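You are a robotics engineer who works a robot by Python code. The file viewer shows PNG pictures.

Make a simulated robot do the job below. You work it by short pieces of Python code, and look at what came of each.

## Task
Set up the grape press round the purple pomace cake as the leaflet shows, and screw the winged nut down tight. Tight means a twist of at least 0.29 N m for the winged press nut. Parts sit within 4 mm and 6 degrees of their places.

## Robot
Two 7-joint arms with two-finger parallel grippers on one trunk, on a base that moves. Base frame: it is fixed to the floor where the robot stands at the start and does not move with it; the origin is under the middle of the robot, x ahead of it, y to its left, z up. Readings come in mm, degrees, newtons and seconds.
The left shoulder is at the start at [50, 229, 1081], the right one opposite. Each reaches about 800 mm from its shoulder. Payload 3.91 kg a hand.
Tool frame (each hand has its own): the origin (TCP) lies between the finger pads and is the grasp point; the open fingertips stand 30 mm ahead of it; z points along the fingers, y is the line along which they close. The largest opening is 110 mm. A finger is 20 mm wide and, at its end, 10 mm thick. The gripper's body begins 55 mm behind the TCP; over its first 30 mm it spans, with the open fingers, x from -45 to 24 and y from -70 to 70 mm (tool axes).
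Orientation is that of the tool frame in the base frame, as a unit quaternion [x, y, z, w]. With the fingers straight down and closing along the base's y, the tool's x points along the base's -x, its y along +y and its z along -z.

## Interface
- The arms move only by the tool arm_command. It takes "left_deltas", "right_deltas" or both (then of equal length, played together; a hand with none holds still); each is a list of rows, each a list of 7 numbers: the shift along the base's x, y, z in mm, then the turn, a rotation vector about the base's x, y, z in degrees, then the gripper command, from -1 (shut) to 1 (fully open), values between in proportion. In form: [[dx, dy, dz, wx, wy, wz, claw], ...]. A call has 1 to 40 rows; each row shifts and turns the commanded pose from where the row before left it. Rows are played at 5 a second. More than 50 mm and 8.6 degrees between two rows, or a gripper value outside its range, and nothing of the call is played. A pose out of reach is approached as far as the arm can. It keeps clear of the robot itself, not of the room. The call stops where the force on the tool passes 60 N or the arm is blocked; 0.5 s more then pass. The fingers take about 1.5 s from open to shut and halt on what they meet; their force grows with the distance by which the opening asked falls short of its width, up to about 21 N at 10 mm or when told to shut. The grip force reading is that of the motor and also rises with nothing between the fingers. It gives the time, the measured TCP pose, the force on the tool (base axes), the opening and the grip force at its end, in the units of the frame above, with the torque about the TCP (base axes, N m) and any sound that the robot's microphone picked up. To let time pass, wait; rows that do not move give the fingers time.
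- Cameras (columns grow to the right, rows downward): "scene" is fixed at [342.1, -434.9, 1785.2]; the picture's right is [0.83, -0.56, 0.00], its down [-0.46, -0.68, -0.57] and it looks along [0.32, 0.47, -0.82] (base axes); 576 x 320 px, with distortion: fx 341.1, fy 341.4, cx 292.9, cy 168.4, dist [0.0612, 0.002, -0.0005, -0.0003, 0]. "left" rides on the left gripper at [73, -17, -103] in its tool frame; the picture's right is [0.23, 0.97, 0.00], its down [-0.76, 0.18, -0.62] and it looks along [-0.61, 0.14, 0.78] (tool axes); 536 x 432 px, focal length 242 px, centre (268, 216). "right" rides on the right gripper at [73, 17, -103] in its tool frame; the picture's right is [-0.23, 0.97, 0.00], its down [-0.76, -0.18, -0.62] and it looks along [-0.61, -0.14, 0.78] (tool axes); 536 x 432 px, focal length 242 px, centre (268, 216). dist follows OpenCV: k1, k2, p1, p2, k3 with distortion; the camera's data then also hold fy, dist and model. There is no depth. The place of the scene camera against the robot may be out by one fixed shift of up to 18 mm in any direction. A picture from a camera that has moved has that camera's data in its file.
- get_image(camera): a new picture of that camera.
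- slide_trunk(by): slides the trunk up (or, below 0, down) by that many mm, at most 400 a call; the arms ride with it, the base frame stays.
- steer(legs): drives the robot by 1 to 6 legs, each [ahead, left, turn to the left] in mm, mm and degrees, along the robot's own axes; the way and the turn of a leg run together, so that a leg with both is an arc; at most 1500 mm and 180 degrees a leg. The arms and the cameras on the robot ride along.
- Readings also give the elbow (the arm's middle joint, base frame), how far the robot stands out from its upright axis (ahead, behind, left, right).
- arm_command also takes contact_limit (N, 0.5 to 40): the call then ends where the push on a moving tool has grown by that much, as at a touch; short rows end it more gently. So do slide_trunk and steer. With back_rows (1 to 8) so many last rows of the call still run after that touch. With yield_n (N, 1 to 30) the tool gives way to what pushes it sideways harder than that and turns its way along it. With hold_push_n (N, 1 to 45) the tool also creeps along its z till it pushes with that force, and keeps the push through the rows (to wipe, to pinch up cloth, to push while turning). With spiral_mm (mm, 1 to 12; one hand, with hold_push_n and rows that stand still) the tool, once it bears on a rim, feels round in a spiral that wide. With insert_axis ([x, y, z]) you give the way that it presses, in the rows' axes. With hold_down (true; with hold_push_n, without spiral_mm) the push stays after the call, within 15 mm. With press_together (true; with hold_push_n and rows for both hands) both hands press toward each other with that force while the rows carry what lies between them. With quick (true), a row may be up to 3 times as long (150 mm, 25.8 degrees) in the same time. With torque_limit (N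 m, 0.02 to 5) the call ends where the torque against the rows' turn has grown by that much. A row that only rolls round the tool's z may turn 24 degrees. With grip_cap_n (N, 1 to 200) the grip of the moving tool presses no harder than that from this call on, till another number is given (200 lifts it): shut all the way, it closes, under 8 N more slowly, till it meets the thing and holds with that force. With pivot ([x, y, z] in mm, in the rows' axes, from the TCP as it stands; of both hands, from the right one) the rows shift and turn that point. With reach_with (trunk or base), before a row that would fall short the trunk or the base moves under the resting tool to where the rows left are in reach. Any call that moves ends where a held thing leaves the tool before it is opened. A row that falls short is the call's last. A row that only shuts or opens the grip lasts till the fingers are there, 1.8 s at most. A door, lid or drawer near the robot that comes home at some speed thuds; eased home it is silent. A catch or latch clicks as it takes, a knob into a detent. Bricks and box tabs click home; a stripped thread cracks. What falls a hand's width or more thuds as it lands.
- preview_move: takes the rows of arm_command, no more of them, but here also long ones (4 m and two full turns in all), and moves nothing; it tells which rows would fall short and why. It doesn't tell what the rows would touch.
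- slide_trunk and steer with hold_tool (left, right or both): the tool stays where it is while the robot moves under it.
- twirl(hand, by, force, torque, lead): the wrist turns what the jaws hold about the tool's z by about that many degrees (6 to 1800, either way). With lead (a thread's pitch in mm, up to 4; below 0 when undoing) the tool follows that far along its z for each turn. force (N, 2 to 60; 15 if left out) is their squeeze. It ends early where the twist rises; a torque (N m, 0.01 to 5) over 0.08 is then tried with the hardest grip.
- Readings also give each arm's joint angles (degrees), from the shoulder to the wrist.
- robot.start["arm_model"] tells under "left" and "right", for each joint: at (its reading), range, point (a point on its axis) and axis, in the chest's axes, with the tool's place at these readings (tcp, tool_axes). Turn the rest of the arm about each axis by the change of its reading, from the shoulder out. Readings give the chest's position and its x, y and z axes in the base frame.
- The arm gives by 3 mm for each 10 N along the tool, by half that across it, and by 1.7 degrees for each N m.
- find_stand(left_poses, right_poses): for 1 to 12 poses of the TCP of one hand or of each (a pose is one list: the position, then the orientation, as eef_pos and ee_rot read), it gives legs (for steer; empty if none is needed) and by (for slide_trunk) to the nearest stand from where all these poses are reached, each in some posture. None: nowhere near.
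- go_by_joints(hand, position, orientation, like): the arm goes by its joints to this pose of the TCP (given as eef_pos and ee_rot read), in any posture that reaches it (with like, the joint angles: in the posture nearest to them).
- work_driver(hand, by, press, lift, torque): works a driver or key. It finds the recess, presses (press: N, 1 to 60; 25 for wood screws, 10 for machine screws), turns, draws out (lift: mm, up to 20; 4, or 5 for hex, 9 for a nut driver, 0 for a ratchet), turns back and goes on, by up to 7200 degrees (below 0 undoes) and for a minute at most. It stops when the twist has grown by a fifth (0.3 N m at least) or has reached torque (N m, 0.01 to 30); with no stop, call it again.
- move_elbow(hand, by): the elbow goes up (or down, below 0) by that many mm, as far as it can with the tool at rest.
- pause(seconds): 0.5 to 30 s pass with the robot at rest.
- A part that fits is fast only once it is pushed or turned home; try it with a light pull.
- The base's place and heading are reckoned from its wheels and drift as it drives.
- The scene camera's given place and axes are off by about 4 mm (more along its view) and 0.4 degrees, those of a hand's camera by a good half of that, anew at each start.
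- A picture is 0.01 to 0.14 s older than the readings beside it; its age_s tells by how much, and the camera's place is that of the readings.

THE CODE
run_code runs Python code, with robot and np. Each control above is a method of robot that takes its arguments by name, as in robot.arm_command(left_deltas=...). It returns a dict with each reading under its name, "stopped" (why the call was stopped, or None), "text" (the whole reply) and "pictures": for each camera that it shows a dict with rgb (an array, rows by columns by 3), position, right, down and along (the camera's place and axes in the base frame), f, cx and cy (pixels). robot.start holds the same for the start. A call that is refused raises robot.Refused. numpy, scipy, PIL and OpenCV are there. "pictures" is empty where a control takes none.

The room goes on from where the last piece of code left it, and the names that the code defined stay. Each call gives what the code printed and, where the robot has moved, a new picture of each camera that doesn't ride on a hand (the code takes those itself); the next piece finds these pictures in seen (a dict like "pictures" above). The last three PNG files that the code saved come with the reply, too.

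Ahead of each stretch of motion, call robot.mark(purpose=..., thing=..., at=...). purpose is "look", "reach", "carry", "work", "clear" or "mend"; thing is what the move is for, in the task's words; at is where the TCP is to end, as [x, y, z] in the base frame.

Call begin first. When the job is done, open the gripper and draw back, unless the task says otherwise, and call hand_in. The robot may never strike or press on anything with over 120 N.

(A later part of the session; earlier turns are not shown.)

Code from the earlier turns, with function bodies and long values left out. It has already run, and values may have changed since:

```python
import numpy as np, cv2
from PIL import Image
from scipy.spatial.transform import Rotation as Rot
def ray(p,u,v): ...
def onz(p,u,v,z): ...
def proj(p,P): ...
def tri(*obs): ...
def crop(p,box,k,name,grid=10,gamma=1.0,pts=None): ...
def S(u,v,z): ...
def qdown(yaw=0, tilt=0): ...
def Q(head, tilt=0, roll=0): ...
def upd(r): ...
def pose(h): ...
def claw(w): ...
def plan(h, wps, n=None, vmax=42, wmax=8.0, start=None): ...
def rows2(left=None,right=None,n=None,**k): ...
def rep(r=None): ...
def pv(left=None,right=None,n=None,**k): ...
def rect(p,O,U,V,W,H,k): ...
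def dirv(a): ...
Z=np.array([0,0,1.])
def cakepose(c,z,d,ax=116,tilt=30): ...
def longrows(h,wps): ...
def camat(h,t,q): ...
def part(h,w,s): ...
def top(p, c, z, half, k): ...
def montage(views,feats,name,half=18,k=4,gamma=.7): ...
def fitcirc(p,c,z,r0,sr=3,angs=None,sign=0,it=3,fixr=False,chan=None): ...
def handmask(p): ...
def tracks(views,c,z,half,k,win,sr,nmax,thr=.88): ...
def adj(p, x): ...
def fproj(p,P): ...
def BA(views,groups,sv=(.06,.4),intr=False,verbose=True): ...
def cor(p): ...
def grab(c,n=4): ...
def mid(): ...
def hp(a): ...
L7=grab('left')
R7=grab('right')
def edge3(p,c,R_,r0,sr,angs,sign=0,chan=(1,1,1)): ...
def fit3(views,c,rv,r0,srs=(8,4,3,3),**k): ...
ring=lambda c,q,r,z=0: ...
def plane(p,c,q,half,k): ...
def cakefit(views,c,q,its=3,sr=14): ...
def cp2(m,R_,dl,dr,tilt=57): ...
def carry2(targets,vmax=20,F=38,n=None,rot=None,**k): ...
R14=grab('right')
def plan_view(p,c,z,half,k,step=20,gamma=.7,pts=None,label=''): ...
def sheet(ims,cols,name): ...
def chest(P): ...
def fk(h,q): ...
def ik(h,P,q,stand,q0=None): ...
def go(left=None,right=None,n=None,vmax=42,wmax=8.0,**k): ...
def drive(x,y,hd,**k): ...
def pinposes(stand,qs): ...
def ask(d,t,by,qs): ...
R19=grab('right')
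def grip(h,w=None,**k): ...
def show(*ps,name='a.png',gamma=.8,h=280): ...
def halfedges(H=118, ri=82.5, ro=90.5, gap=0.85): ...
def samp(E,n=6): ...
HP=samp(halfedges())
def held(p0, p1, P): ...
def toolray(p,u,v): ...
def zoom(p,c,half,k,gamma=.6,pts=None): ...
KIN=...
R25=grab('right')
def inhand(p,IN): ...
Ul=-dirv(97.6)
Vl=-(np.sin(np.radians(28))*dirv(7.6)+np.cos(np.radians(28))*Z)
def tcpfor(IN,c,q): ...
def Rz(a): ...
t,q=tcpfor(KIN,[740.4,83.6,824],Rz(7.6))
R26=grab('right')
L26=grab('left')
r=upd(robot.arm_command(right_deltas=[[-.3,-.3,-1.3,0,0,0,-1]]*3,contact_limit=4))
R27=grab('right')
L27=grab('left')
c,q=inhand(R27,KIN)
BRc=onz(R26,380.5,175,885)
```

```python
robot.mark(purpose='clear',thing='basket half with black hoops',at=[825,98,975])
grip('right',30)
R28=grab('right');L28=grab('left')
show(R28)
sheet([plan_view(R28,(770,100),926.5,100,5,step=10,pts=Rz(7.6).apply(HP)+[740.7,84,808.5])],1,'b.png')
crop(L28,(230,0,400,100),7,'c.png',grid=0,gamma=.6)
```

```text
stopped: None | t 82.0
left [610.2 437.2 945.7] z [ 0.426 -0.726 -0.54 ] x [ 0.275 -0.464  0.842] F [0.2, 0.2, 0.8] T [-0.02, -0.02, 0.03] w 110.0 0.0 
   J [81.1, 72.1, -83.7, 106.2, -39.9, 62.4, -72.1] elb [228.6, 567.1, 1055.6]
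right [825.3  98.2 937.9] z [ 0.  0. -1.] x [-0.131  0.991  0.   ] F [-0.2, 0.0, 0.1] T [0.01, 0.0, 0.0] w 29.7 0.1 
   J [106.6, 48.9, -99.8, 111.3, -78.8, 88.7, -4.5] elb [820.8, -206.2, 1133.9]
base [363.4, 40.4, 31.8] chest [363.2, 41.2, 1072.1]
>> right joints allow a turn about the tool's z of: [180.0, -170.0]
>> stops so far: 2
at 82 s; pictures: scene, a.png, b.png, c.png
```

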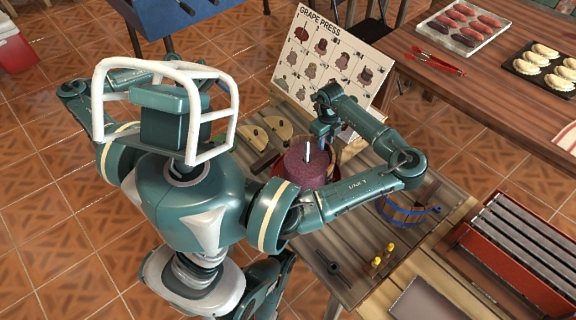

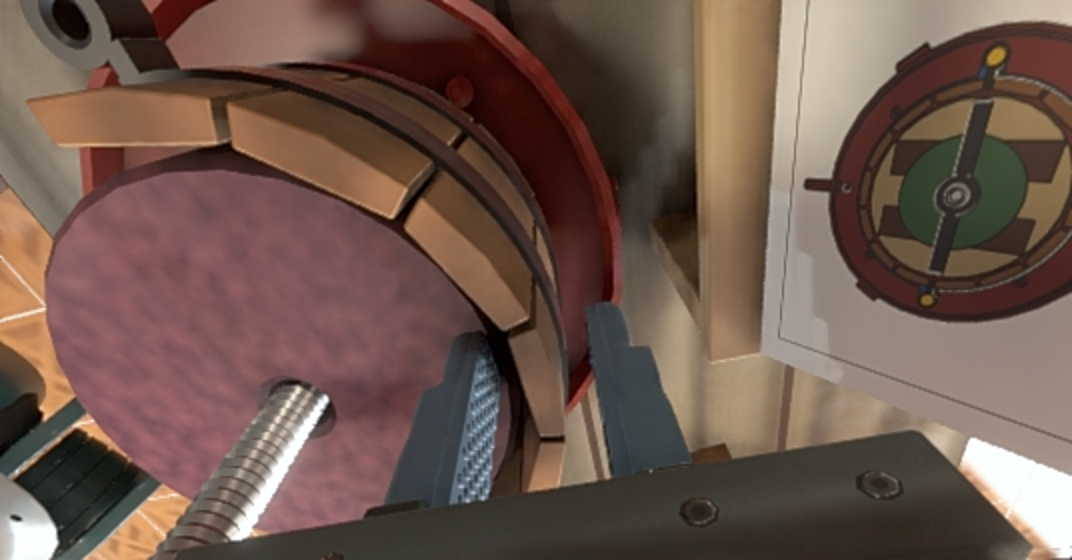

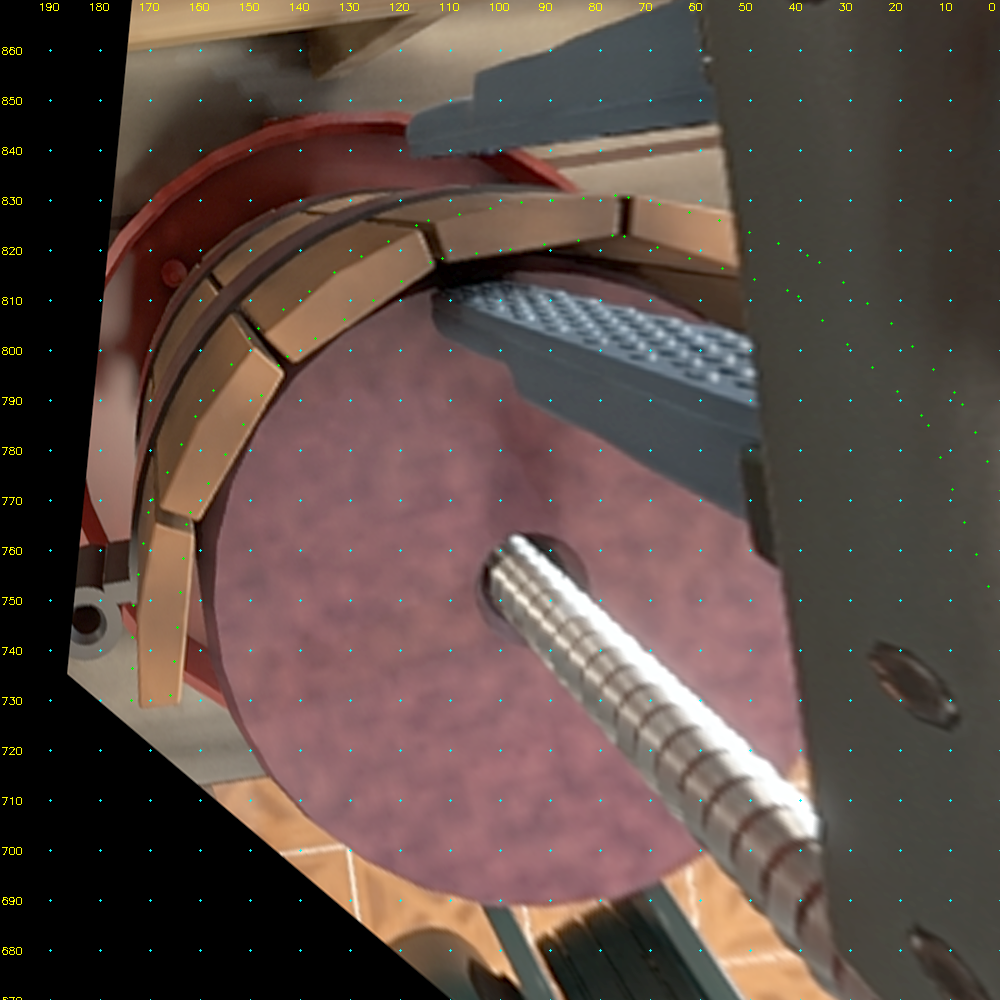

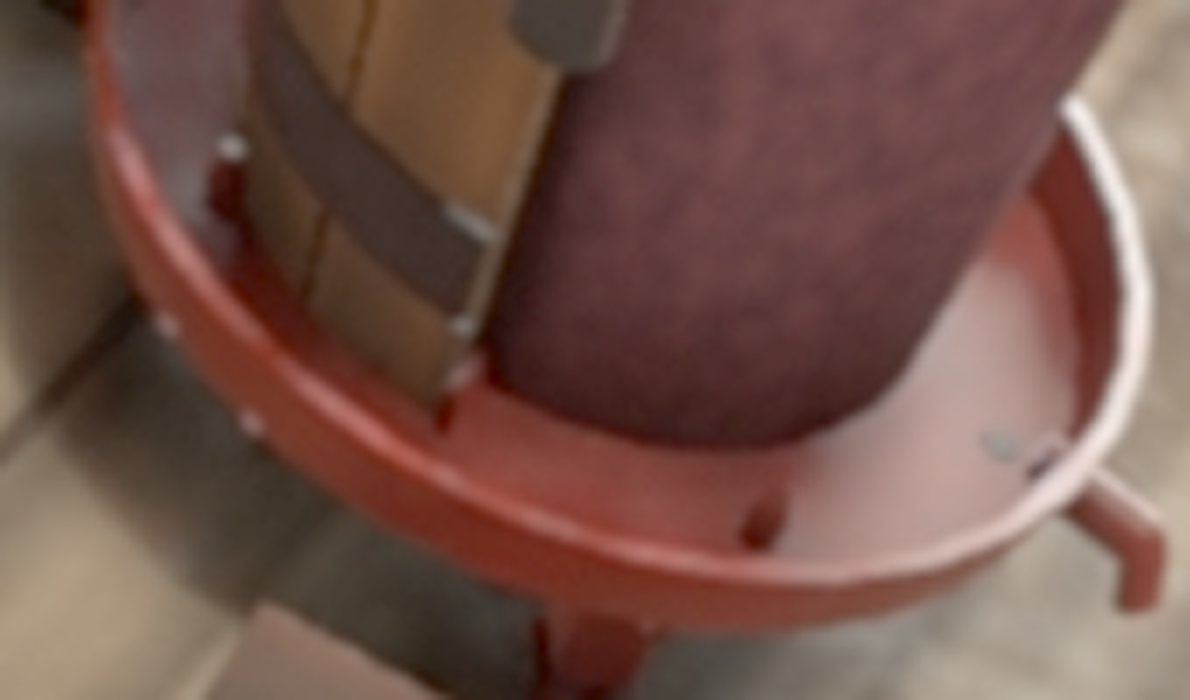

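```python
go(right=[((825.5,98,965),None,None),((850,70,1000),Q(110),None)],vmax=25)
R29=grab('right')
robot.mark(purpose='reach',thing='basket half with blue hoops',at=[880,-180,882])
r=upd(robot.steer(legs=[[0,0,-21.5]]));rep(r)
R30=grab('right');L30=grab('left')
show(R29,R30)
show(L30,name='b.png')
sheet([plan_view(R29,(770,80),927.5,110,4,step=10,pts=Rz(7.6).apply(HP)+[740.7,83.5,809.5])],1,'c.png')
```

```text
stopped: None | t 83.6
left [610.3 437.2 945.7] z [ 0.426 -0.726 -0.54 ] x [ 0.275 -0.464  0.842] F [0.6, 0.5, 0.1] T [0.01, -0.01, -0.01] w 110.0 0.1 
   J [81.1, 72.1, -83.7, 106.2, -39.9, 62.4, -72.1] elb [228.6, 567.1, 1055.6]
right [849.7  69.8 999.5] z [-0.001  0.006 -1.   ] x [-0.339  0.941  0.006] F [-0.5, 0.2, -0.3] T [-0.01, 0.01, -0.01] w 29.7 0.0 
   J [111.0, 52.7, -94.8, 106.9, -74.2, 97.5, -23.2] elb [814.7, -222.7, 1143.2]
base [363.4, 40.4, 31.8] chest [363.2, 41.2, 1072.1]
>> right joints allow a turn about the tool's z of: [200.0, -150.0]
>> stops so far: 2
stopped: None | t 85.2
left [738.1 320.1 945.4] z [ 0.127 -0.832 -0.54 ] x [ 0.086 -0.533  0.841] F [0.0, 0.9, 0.2] T [0.02, 0.0, -0.01] w 110.0 0.0 
   J [81.1, 72.1, -83.7, 106.2, -39.9, 62.4, -72.1] elb [433.4, 577.8, 1056.8]
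right [ 825.5 -109.5  999.1] z [ 0.     0.003 -1.   ] x [0.028 1.    0.003] F [0.0, 0.0, 0.6] T [-0.01, -0.01, 0.0] w 29.7 0.1 
   J [111.0, 52.7, -94.8, 106.9, -74.2, 97.5, -23.1] elb [686.8, -371.6, 1142.0]
base [367.0, 37.0, 10.6] chest [363.2, 41.3, 1072.1]
>> stops so far: 2
at 85 s; pictures: scene, a.png, b.png, c.png
```

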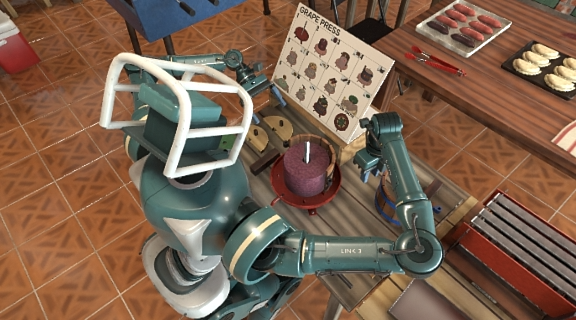

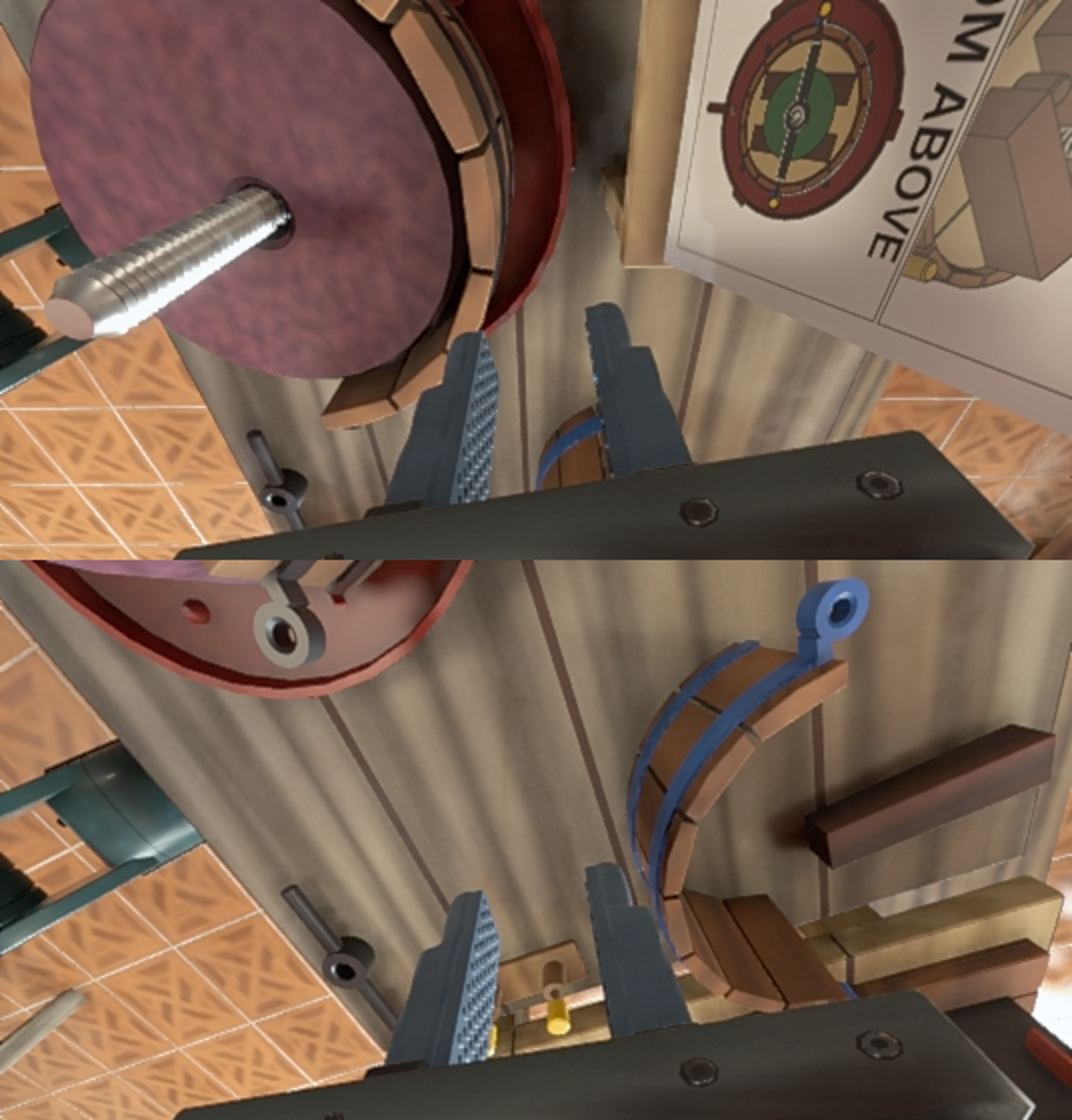

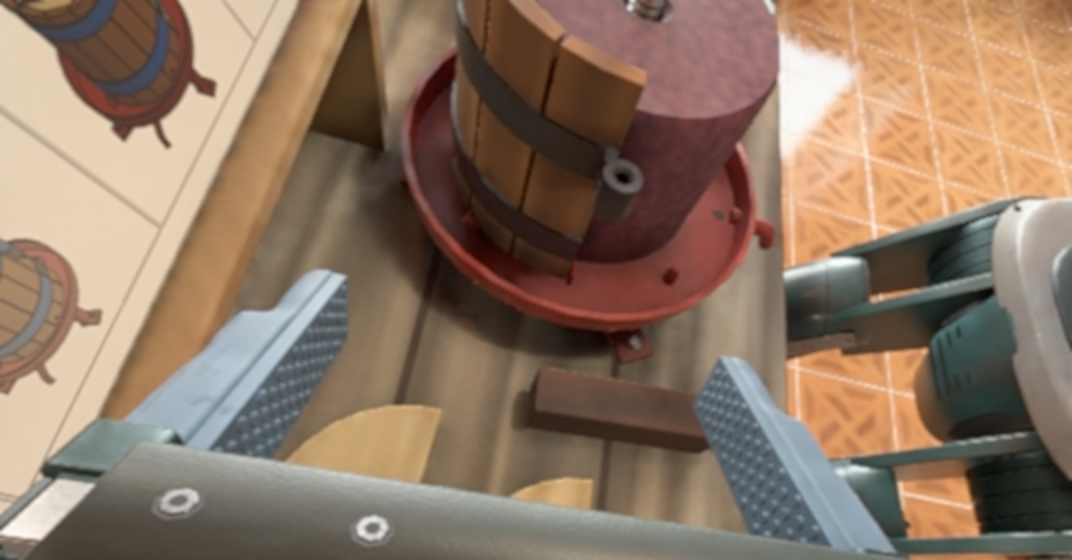

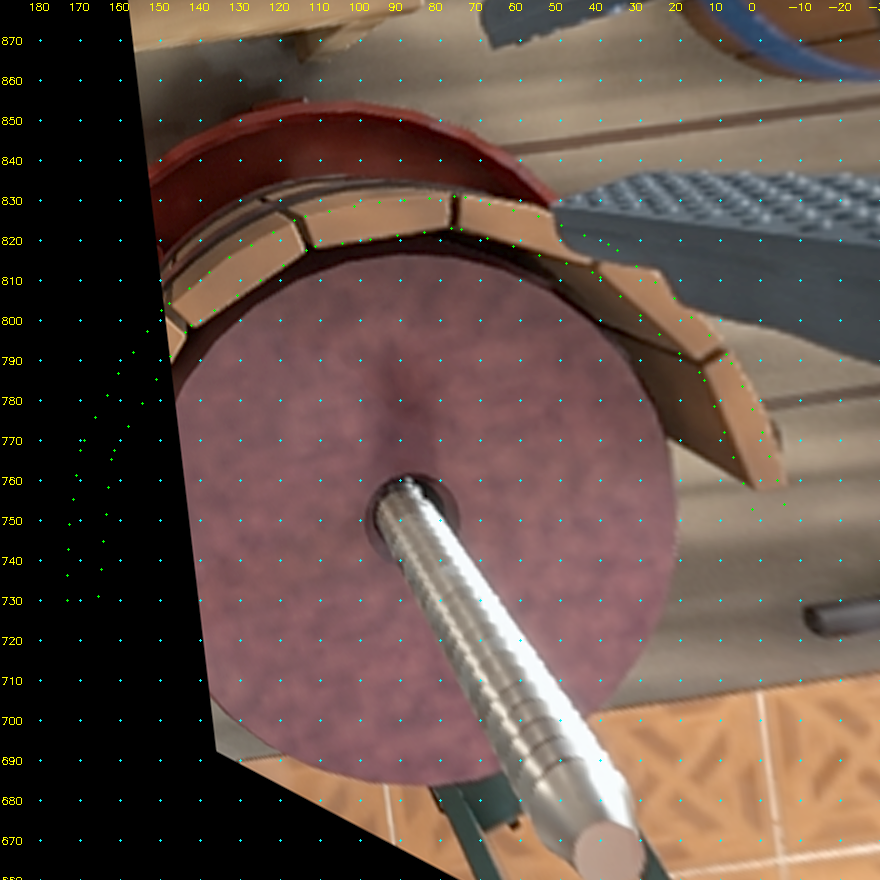

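```python
print('tray R',fitcirc(R30,(741,82),825,121.6,5,angs=np.arange(-125,-45,2),sign=-1,chan=[1,-1,0],fixr=True))
print('tray L',fitcirc(L30,(741,82),825,121.6,5,angs=np.r_[np.arange(0,50,2),np.arange(140,200,2)],sign=-1,chan=[1,-1,0],fixr=True))
for z in(898,902): print(z,'eyeR',fitcirc(R30,onz(R30,141,37.5,z),z,9,2),'eyeL',fitcirc(L30,onz(L30,311,88,z),z,9,2),'eyeL28',fitcirc(R28,onz(R28,35,10,z),z,9,2))
sheet([plan_view(R30,(755,-15),902,35,10,step=5,label='902'),plan_view(R30,(755,-15),806,35,10,step=5,label='806'),plan_view(L30,(730,180),902,35,10,step=5,label='902'),plan_view(L30,(730,180),806,35,10,step=5,label='806')],2,'a.png')
sheet([plan_view(R30,(940,-160),886.5,115,5,step=10,pts=Rz(187).apply(HP)+[963.5,-171.5,768.5])],1,'b.png')
```

```text
tray R (array([742.75,  78.03, 825.  ]), 121.6, 0.22, 37)
tray L (array([742.07,  85.71, 825.  ]), 121.6, 1.29, 55)
898 eyeR (array([756.12, -22.63, 898.  ]), 9.12, 0.09, 69) eyeL (array([726.41, 180.18, 898.  ]), 9.43, 0.1, 71) eyeL28 (array([724.13, 185.88, 898.  ]), 9.13, 0.06, 42)
902 eyeR (array([757.83, -22.93, 902.  ]), 8.95, 0.09, 70) eyeL (array([726.93, 184.88, 902.  ]), 9.2, 0.1, 71) eyeL28 (array([727.12, 185.53, 902.  ]), 8.9, 0.09, 41)
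at 85 s; pictures: a.png, b.png
```

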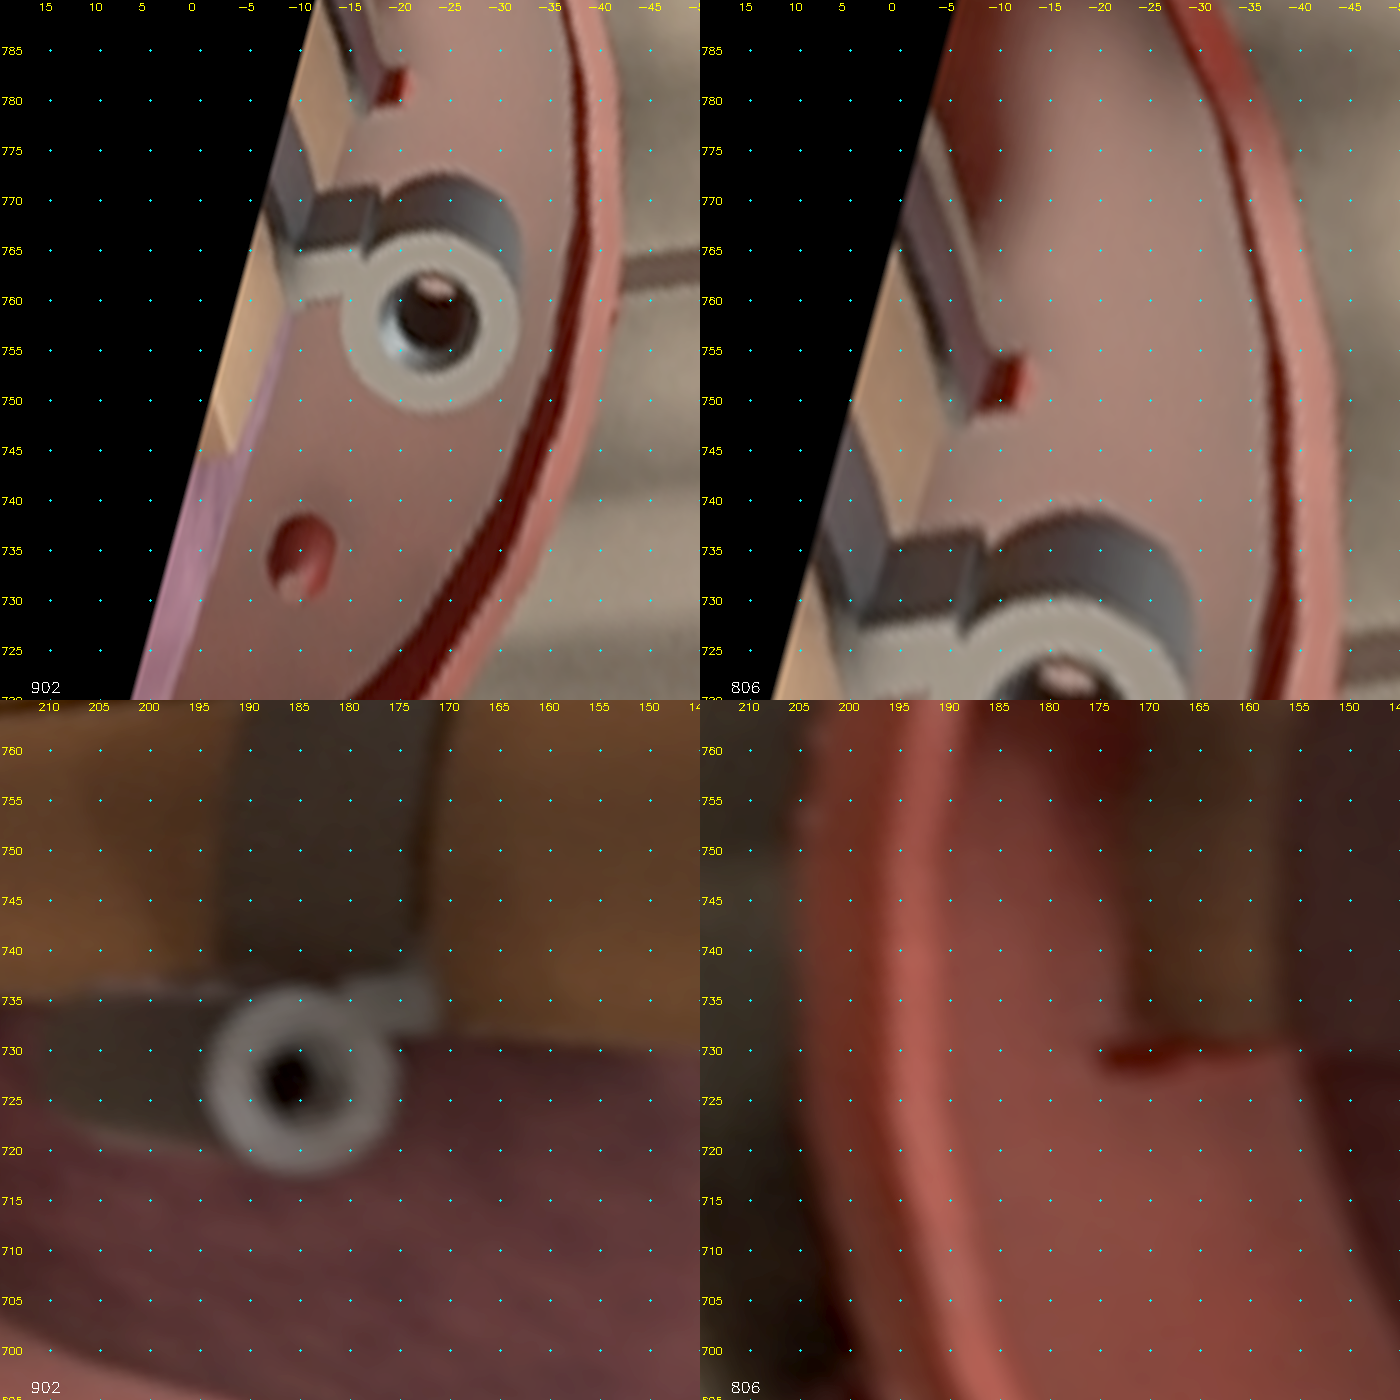

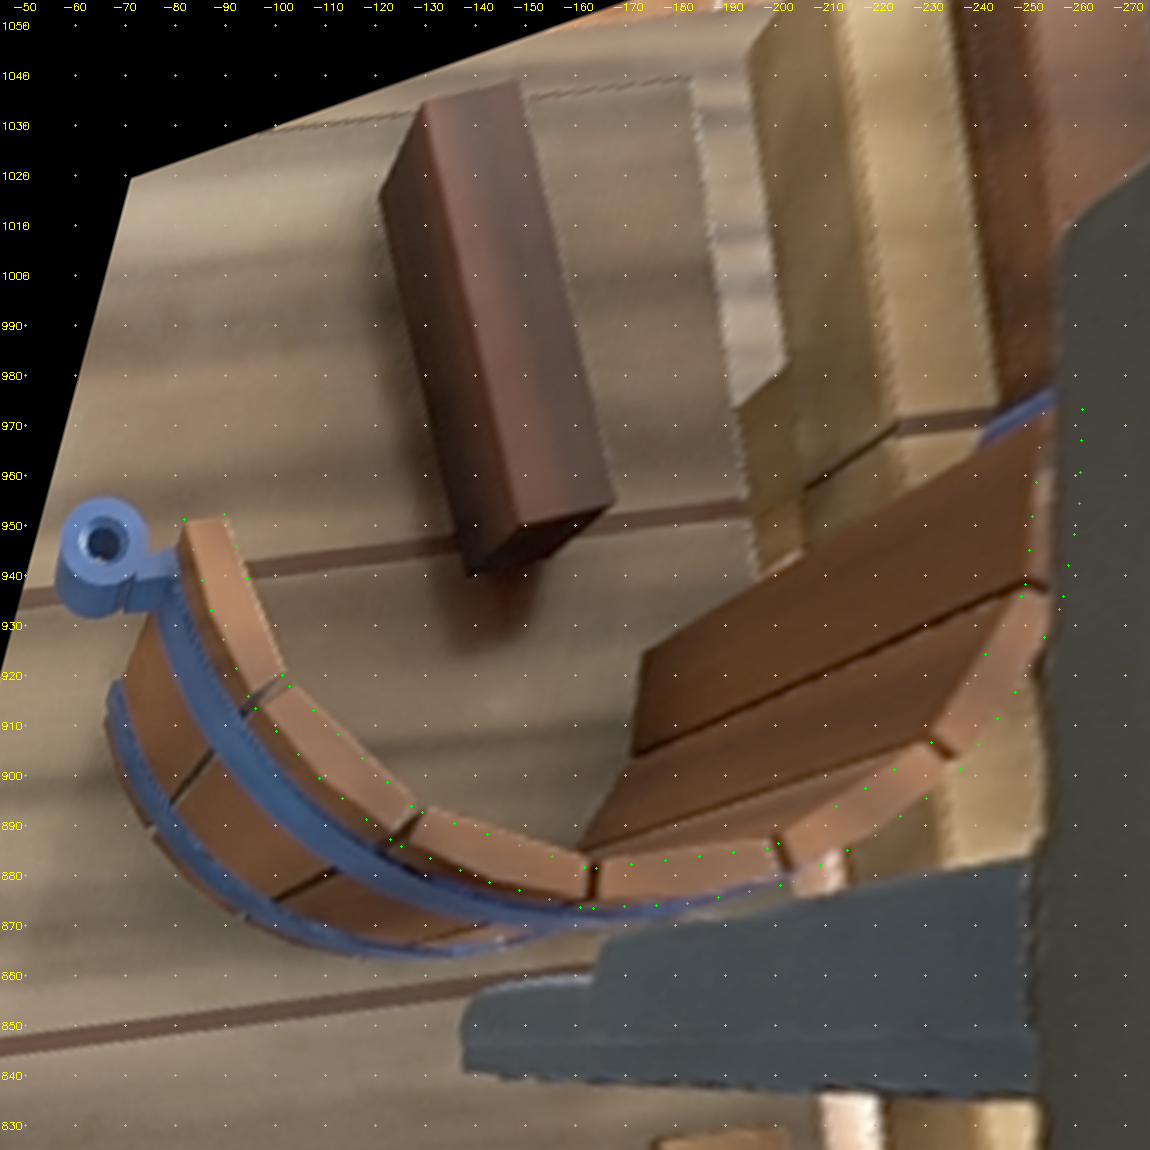

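```python
go(right=[((877,-177,945),Q(97),claw(32)),((880.3,-181.8,889.5),None,None)],vmax=25)
R31=grab('right');print(R31['tcp'])
grip('right')
R32=grab('right')
robot.mark(purpose='carry',thing='basket half with blue hoops',at=[658,69,938])
r=upd(robot.arm_command(right_deltas=[[0,0,2,0,0,0,-1],[0,0,3.5,0,0,0,-1],[0,0,3.5,0,0,0,-1],[0,0,2,0,0,0,-1]]));rep(r)
R33=grab('right')
BC=np.array([964.3,-171.5,768.5]);BQ=Rz(187);d=R33['tcp']-R32['tcp']
sheet([plan_view(R32,(915,-150),886.5,75,5,step=10,pts=BQ.apply(HP)+BC),plan_view(R33,np.array([915,-150])+d[:2],886.5+d[2],75,5,step=10,pts=BQ.apply(HP)+BC+d)],2,'b.png')
show(R32,R33)
```

```text
stopped: None | t 87.4
left [738.2 319.7 945.6] z [ 0.127 -0.832 -0.54 ] x [ 0.086 -0.533  0.841] F [0.4, 0.6, -0.1] T [0.01, 0.01, -0.06] w 110.0 0.1 
   J [81.2, 72.1, -83.7, 106.2, -39.9, 62.5, -72.0] elb [433.4, 577.8, 1056.8]
right [ 881.3 -182.3  889.8] z [-0.     0.003 -1.   ] x [-0.119  0.993  0.003] F [-0.7, 0.4, -0.3] T [0.01, 0.0, 0.0] w 32.9 0.0 
   J [99.8, 59.4, -101.4, 99.0, -85.5, 86.2, -47.5] elb [670.5, -397.4, 1098.8]
base [367.0, 37.0, 10.5] chest [362.8, 41.6, 1070.4]
>> right joints allow a turn about the tool's z of: [220.0, -120.0]
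>> stops so far: 2
[ 881.64168891 -182.68556911  890.01685075]
stopped: None | t 88.1
left [738.2 319.7 945.4] z [ 0.127 -0.832 -0.54 ] x [ 0.086 -0.533  0.841] F [-0.7, 0.4, 0.2] T [-0.02, 0.01, 0.03] w 110.0 0.0 
   J [81.2, 72.1, -83.7, 106.2, -39.9, 62.5, -72.0] elb [433.4, 577.8, 1056.8]
right [ 881.2 -182.4  889.9] z [-0.001  0.001 -1.   ] x [-0.12   0.993  0.001] F [0.2, -1.2, 0.8] T [0.0, 0.03, 0.07] w 9.9 20.9 
   J [99.8, 59.4, -101.4, 99.0, -85.4, 86.2, -47.6] elb [670.5, -397.4, 1098.8]
base [367.0, 37.0, 10.5] chest [362.8, 41.6, 1070.4]
>> right joints allow a turn about the tool's z of: [220.0, -120.0]
>> stops so far: 2
stopped: None | t 89.2
left [738.4 319.7 945.5] z [ 0.127 -0.832 -0.54 ] x [ 0.086 -0.533  0.841] F [-0.6, -0.2, 0.0] T [0.0, -0.01, 0.0] w 110.0 0.1 
   J [81.2, 72.1, -83.7, 106.2, -39.9, 62.5, -72.0] elb [433.4, 577.8, 1056.8]
right [ 879.2 -182.5  900. ] z [-0.002  0.004 -1.   ] x [-0.119  0.993  0.004] F [0.0, 0.3, -4.7] T [0.01, 0.13, 0.0] w 9.9 20.8 
   J [100.8, 59.4, -100.6, 98.9, -84.6, 87.8, -47.5] elb [668.2, -396.2, 1097.7]
base [367.0, 37.0, 10.5] chest [363.0, 41.5, 1070.4]
>> right joints allow a turn about the tool's z of: [220.0, -120.0]
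>> stops so far: 2
at 89 s; pictures: scene, b.png, a.png
```

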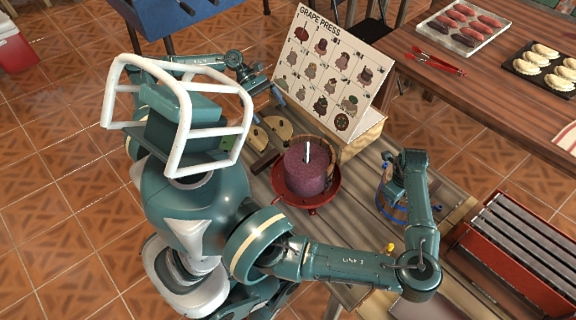

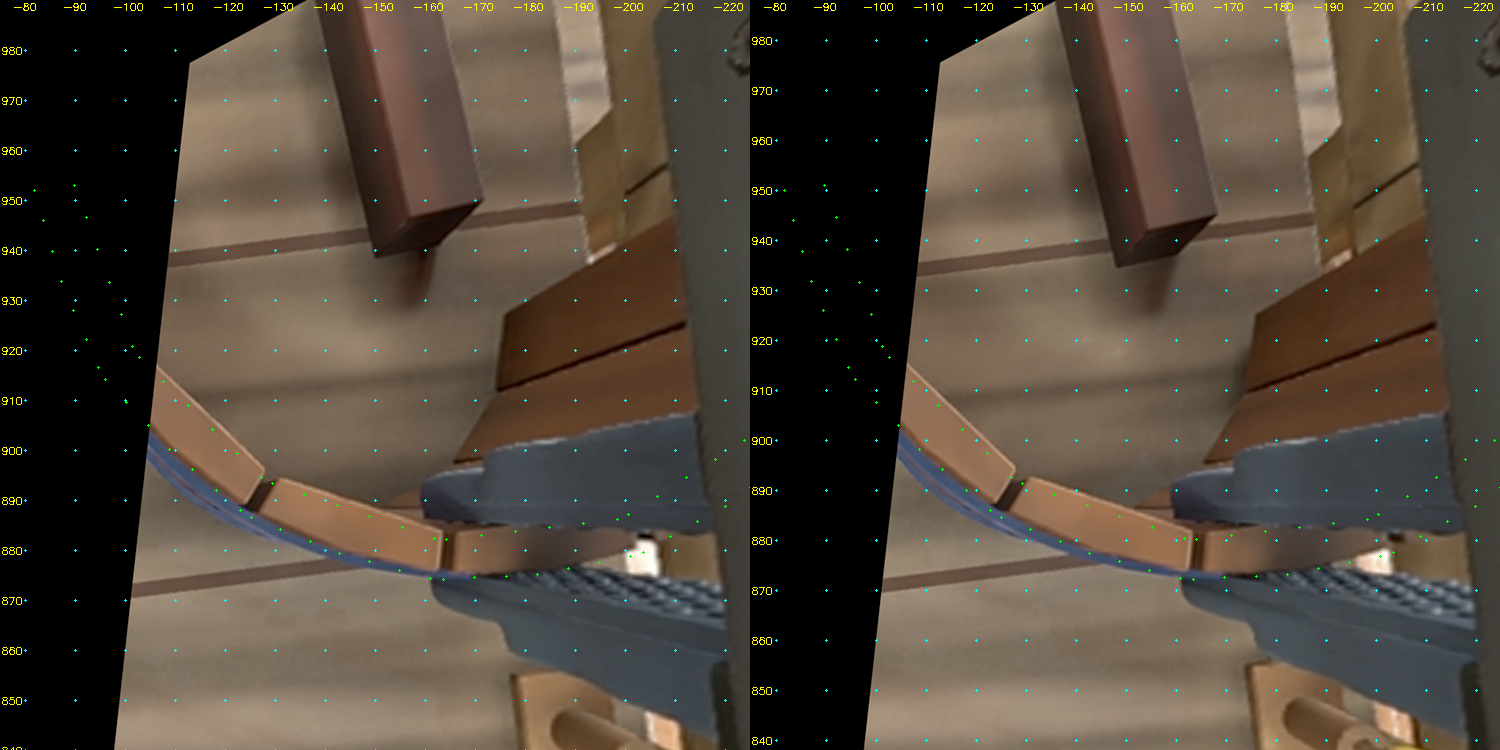

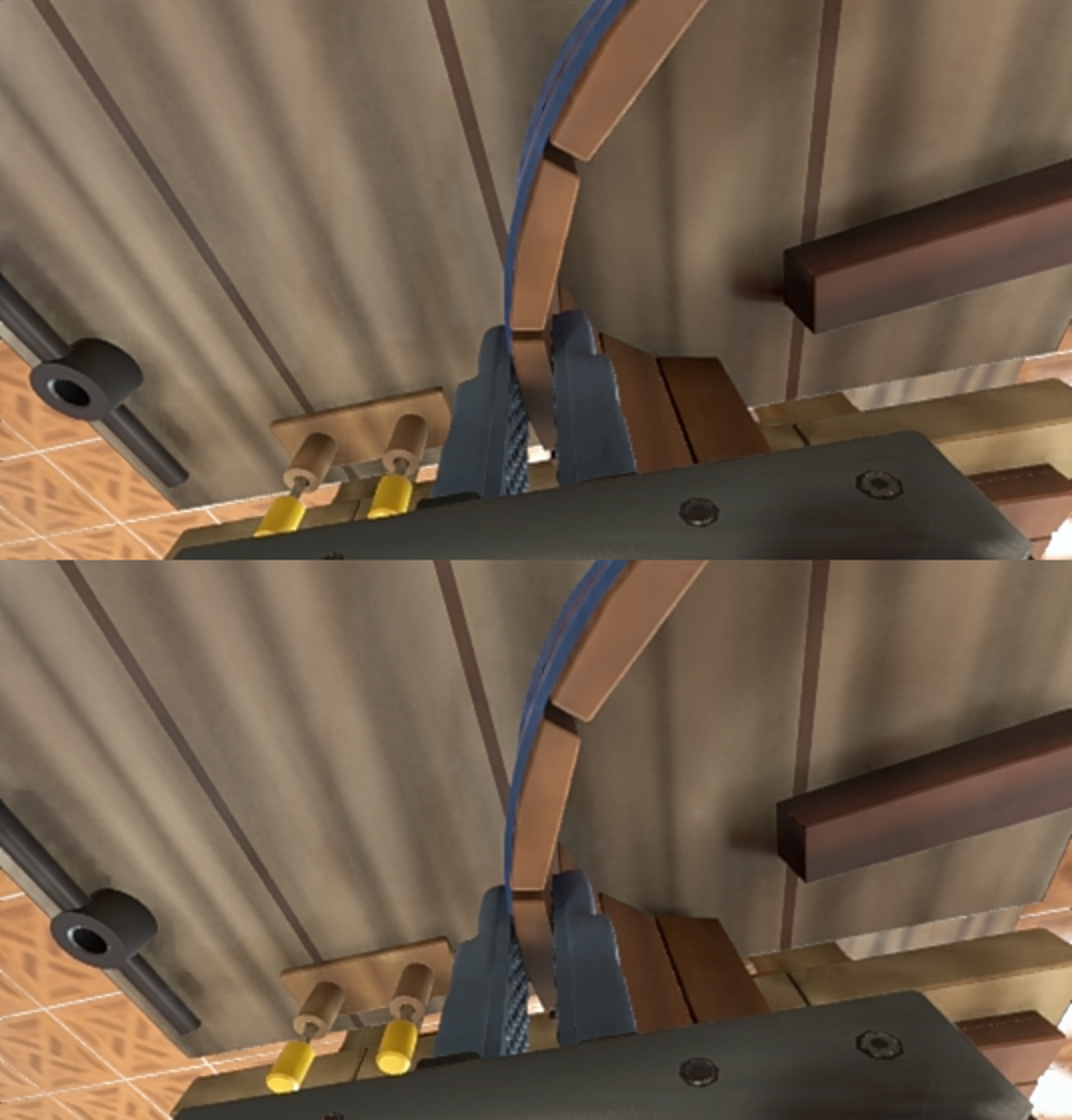

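```python
tm=(R32['tcp']+R33['tcp']-[0,0,10.3])/2
BIN=(R32['rot'].inv().apply(BC+[1.2,0,0]-R32['tcp']),R32['rot'].inv()*Rz(186.8));print(BIN[0],KIN[0])
r=upd(robot.slide_trunk(by=110));rep(r)
R34=grab('right');L34=grab('left')
W=[((790,-172,1048),None,None),((672,-112,1060),None,None),((632,-20,1060),None,None),((651,68,1052),Q(98),None)]
pv(right=W,vmax=24)
go(right=W,vmax=24)
R35=grab('right');L35=grab('left')
c,q=inhand(R35,BIN);print(c,q.as_rotvec(degrees=True))
show(R35,L35)
```

```text
[  0.93479035  84.75876335 121.53382896] [ -1.39480426 -85.06082983 113.58895028]
stopped: None | t 91.0
left [ 738.7  319.6 1054.3] z [ 0.127 -0.832 -0.54 ] x [ 0.086 -0.533  0.841] F [0.5, 0.0, -0.4] T [-0.02, 0.04, -0.03] w 110.0 0.0 
   J [82.0, 72.0, -84.6, 106.1, -39.6, 62.4, -72.2] elb [432.8, 578.5, 1161.4]
right [ 881.4 -181.9 1008.8] z [-0.003  0.003 -1.   ] x [-0.119  0.993  0.003] F [0.6, 0.7, -3.8] T [-0.02, 0.13, 0.0] w 9.9 21.3 
   J [100.8, 59.4, -100.7, 98.9, -84.6, 87.8, -47.6] elb [671.4, -394.4, 1208.9]
base [367.0, 37.0, 10.5] chest [363.9, 40.3, 1180.9]
>> stops so far: 2
20 rows: every row is in reach
stopped: None | t 95.4
left [ 738.7  320.5 1054.5] z [ 0.127 -0.832 -0.54 ] x [ 0.086 -0.533  0.841] F [0.4, -0.8, 0.0] T [0.0, 0.01, 0.02] w 110.0 0.1 
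   J [81.9, 72.2, -84.5, 106.2, -39.6, 62.4, -72.2] elb [430.1, 578.9, 1167.0]
right [ 650.8   68.2 1053.2] z [ 0.  0. -1.] x [-0.144  0.99   0.   ] F [0.2, -0.2, -4.1] T [-0.04, 0.14, -0.01] w 9.9 21.0 
   J [109.1, 20.7, -93.9, 124.7, -73.6, 82.5, 14.4] elb [747.9, -215.0, 1274.8]
base [367.0, 37.0, 10.5] chest [363.7, 40.6, 1181.3]
>> right joints allow a turn about the tool's z of: [220.0, -190.0]
>> stops so far: 2
[734.56574586  80.97103294 931.43879292] [   0.18093861   -0.2301956  -171.79095113]
at 95 s; pictures: scene, a.png
```

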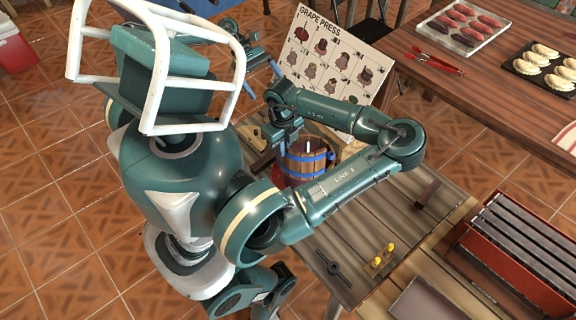

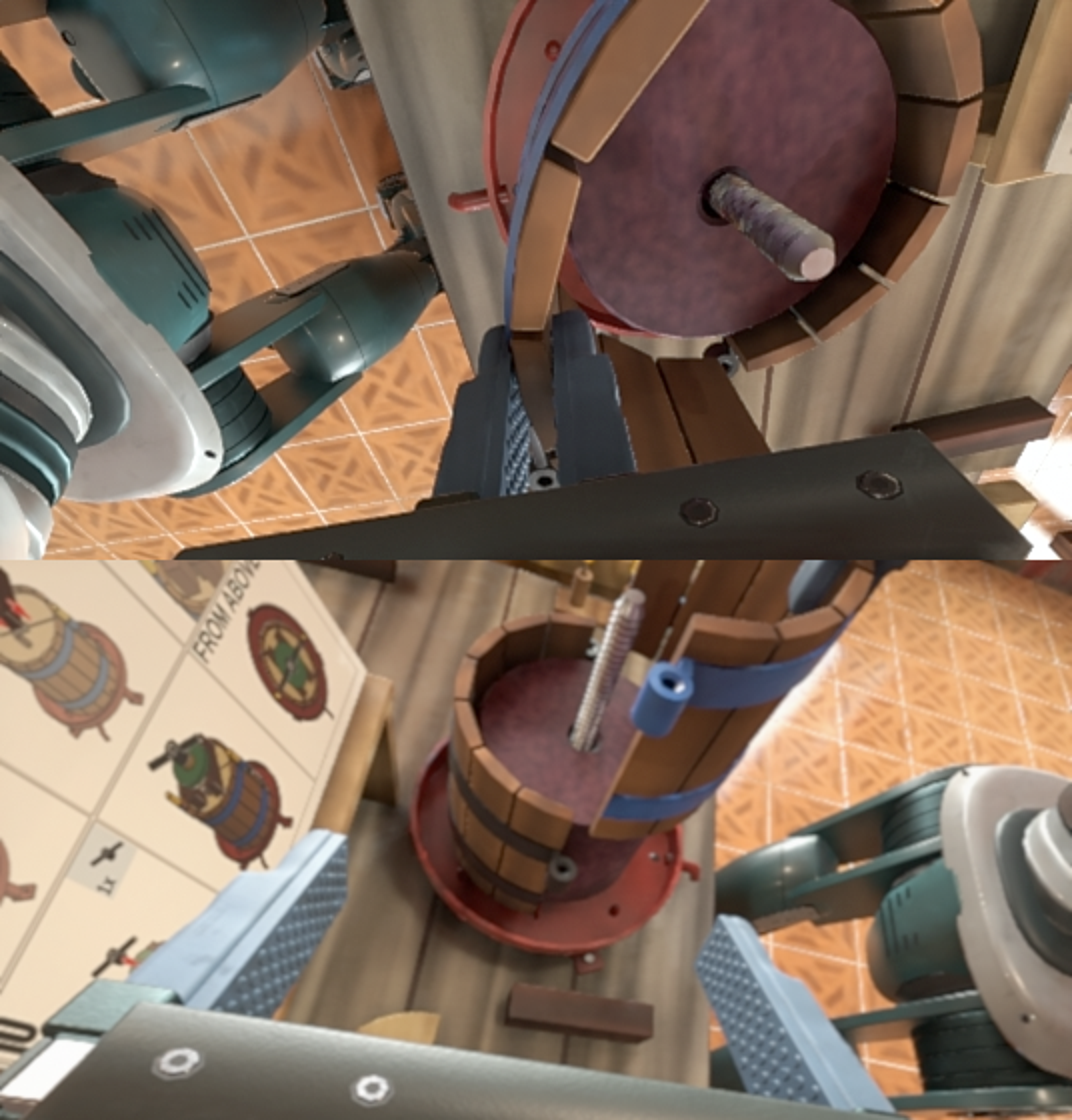

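```python
print('spindle',fitcirc(R35,onz(R35,408.5,131,1003),1003,5,2.5),tri((R35,408.5,131),(L35,319,18)))
ze=c[2]+112
print('blue eye',fitcirc(L35,onz(L35,334.5,61.5,ze),ze,9,2),'pred',c+q.apply([0,-104,112]))
print('black eye',fitcirc(L35,onz(L35,281.5,154,901.5),901.5,9,2),fitcirc(L34,(727,184),901.5,9,2))
t,q=tcpfor(BIN,[740.6,80.5,826],Rz(187.8));print(t)
go(right=[(t+[-1.5,0,80],q,None),(t,None,None)],vmax=14)
R36=grab('right');L36=grab('left')
c,q=inhand(R36,BIN);print(c,q.as_rotvec(degrees=True));ze=c[2]+112
print('blue eye',fitcirc(L36,c+q.apply([0,-104,112]),ze,9,3),'pred',c+q.apply([0,-104,112]))
show(R36,L36)
crop(L36,(220,100,360,200),8,'c.png',grid=0,gamma=.6)
sheet([plan_view(R36,(740,70),c[2]+118,110,4,step=10,pts=q.apply(HP)+c),plan_view(R36,(740,70),927,110,4,step=10,pts=Rz(8.4).apply(HP)+[742.1,80.5,809])],2,'b.png')
```

```text
spindle (array([ 740.4 ,   79.73, 1003.  ]), 5.14, 0.1, 71) (array([ 738.8,   81.1, 1004.2]), [0.7, 0.7])
blue eye (array([ 719.56,  188.67, 1043.44]), 9.16, 0.1, 68) pred [ 719.4606952   184.18688305 1043.14521946]
black eye (array([726.39, 184.03, 901.5 ]), 9.18, 0.1, 72) (array([725.46, 183.62, 901.5 ]), 9.18, 0.19, 70)
[656.84321128  67.79934065 947.56844564]
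stopped: None | t 97.7
left [ 738.7  320.4 1054.7] z [ 0.127 -0.832 -0.54 ] x [ 0.086 -0.533  0.841] F [-0.1, -0.7, 0.3] T [-0.03, -0.01, -0.02] w 110.0 0.1 
   J [82.0, 72.2, -84.5, 106.2, -39.6, 62.4, -72.2] elb [430.1, 578.9, 1167.0]
right [657.1  69.2 948. ] z [ 0.  0. -1.] x [-0.134  0.991  0.   ] F [-0.9, -0.5, -4.2] T [-0.04, 0.14, -0.05] w 9.9 21.4 
   J [97.9, 18.8, -105.9, 124.4, -91.1, 74.8, 17.3] elb [762.6, -203.4, 1216.6]
base [367.0, 37.0, 10.5] chest [363.6, 40.4, 1181.4]
>> right joints allow a turn about the tool's z of: [150.0, -190.0]
>> stops so far: 2
[741.78085479  80.7273166  826.17105052] [ 8.85676882e-02 -2.43955915e-01 -1.72317889e+02]
blue eye (array([727.14, 185.89, 938.17]), 9.27, 0.12, 61) pred [727.74317868 184.10155263 937.87024916]
at 98 s; pictures: scene, a.png, c.png, b.png
```

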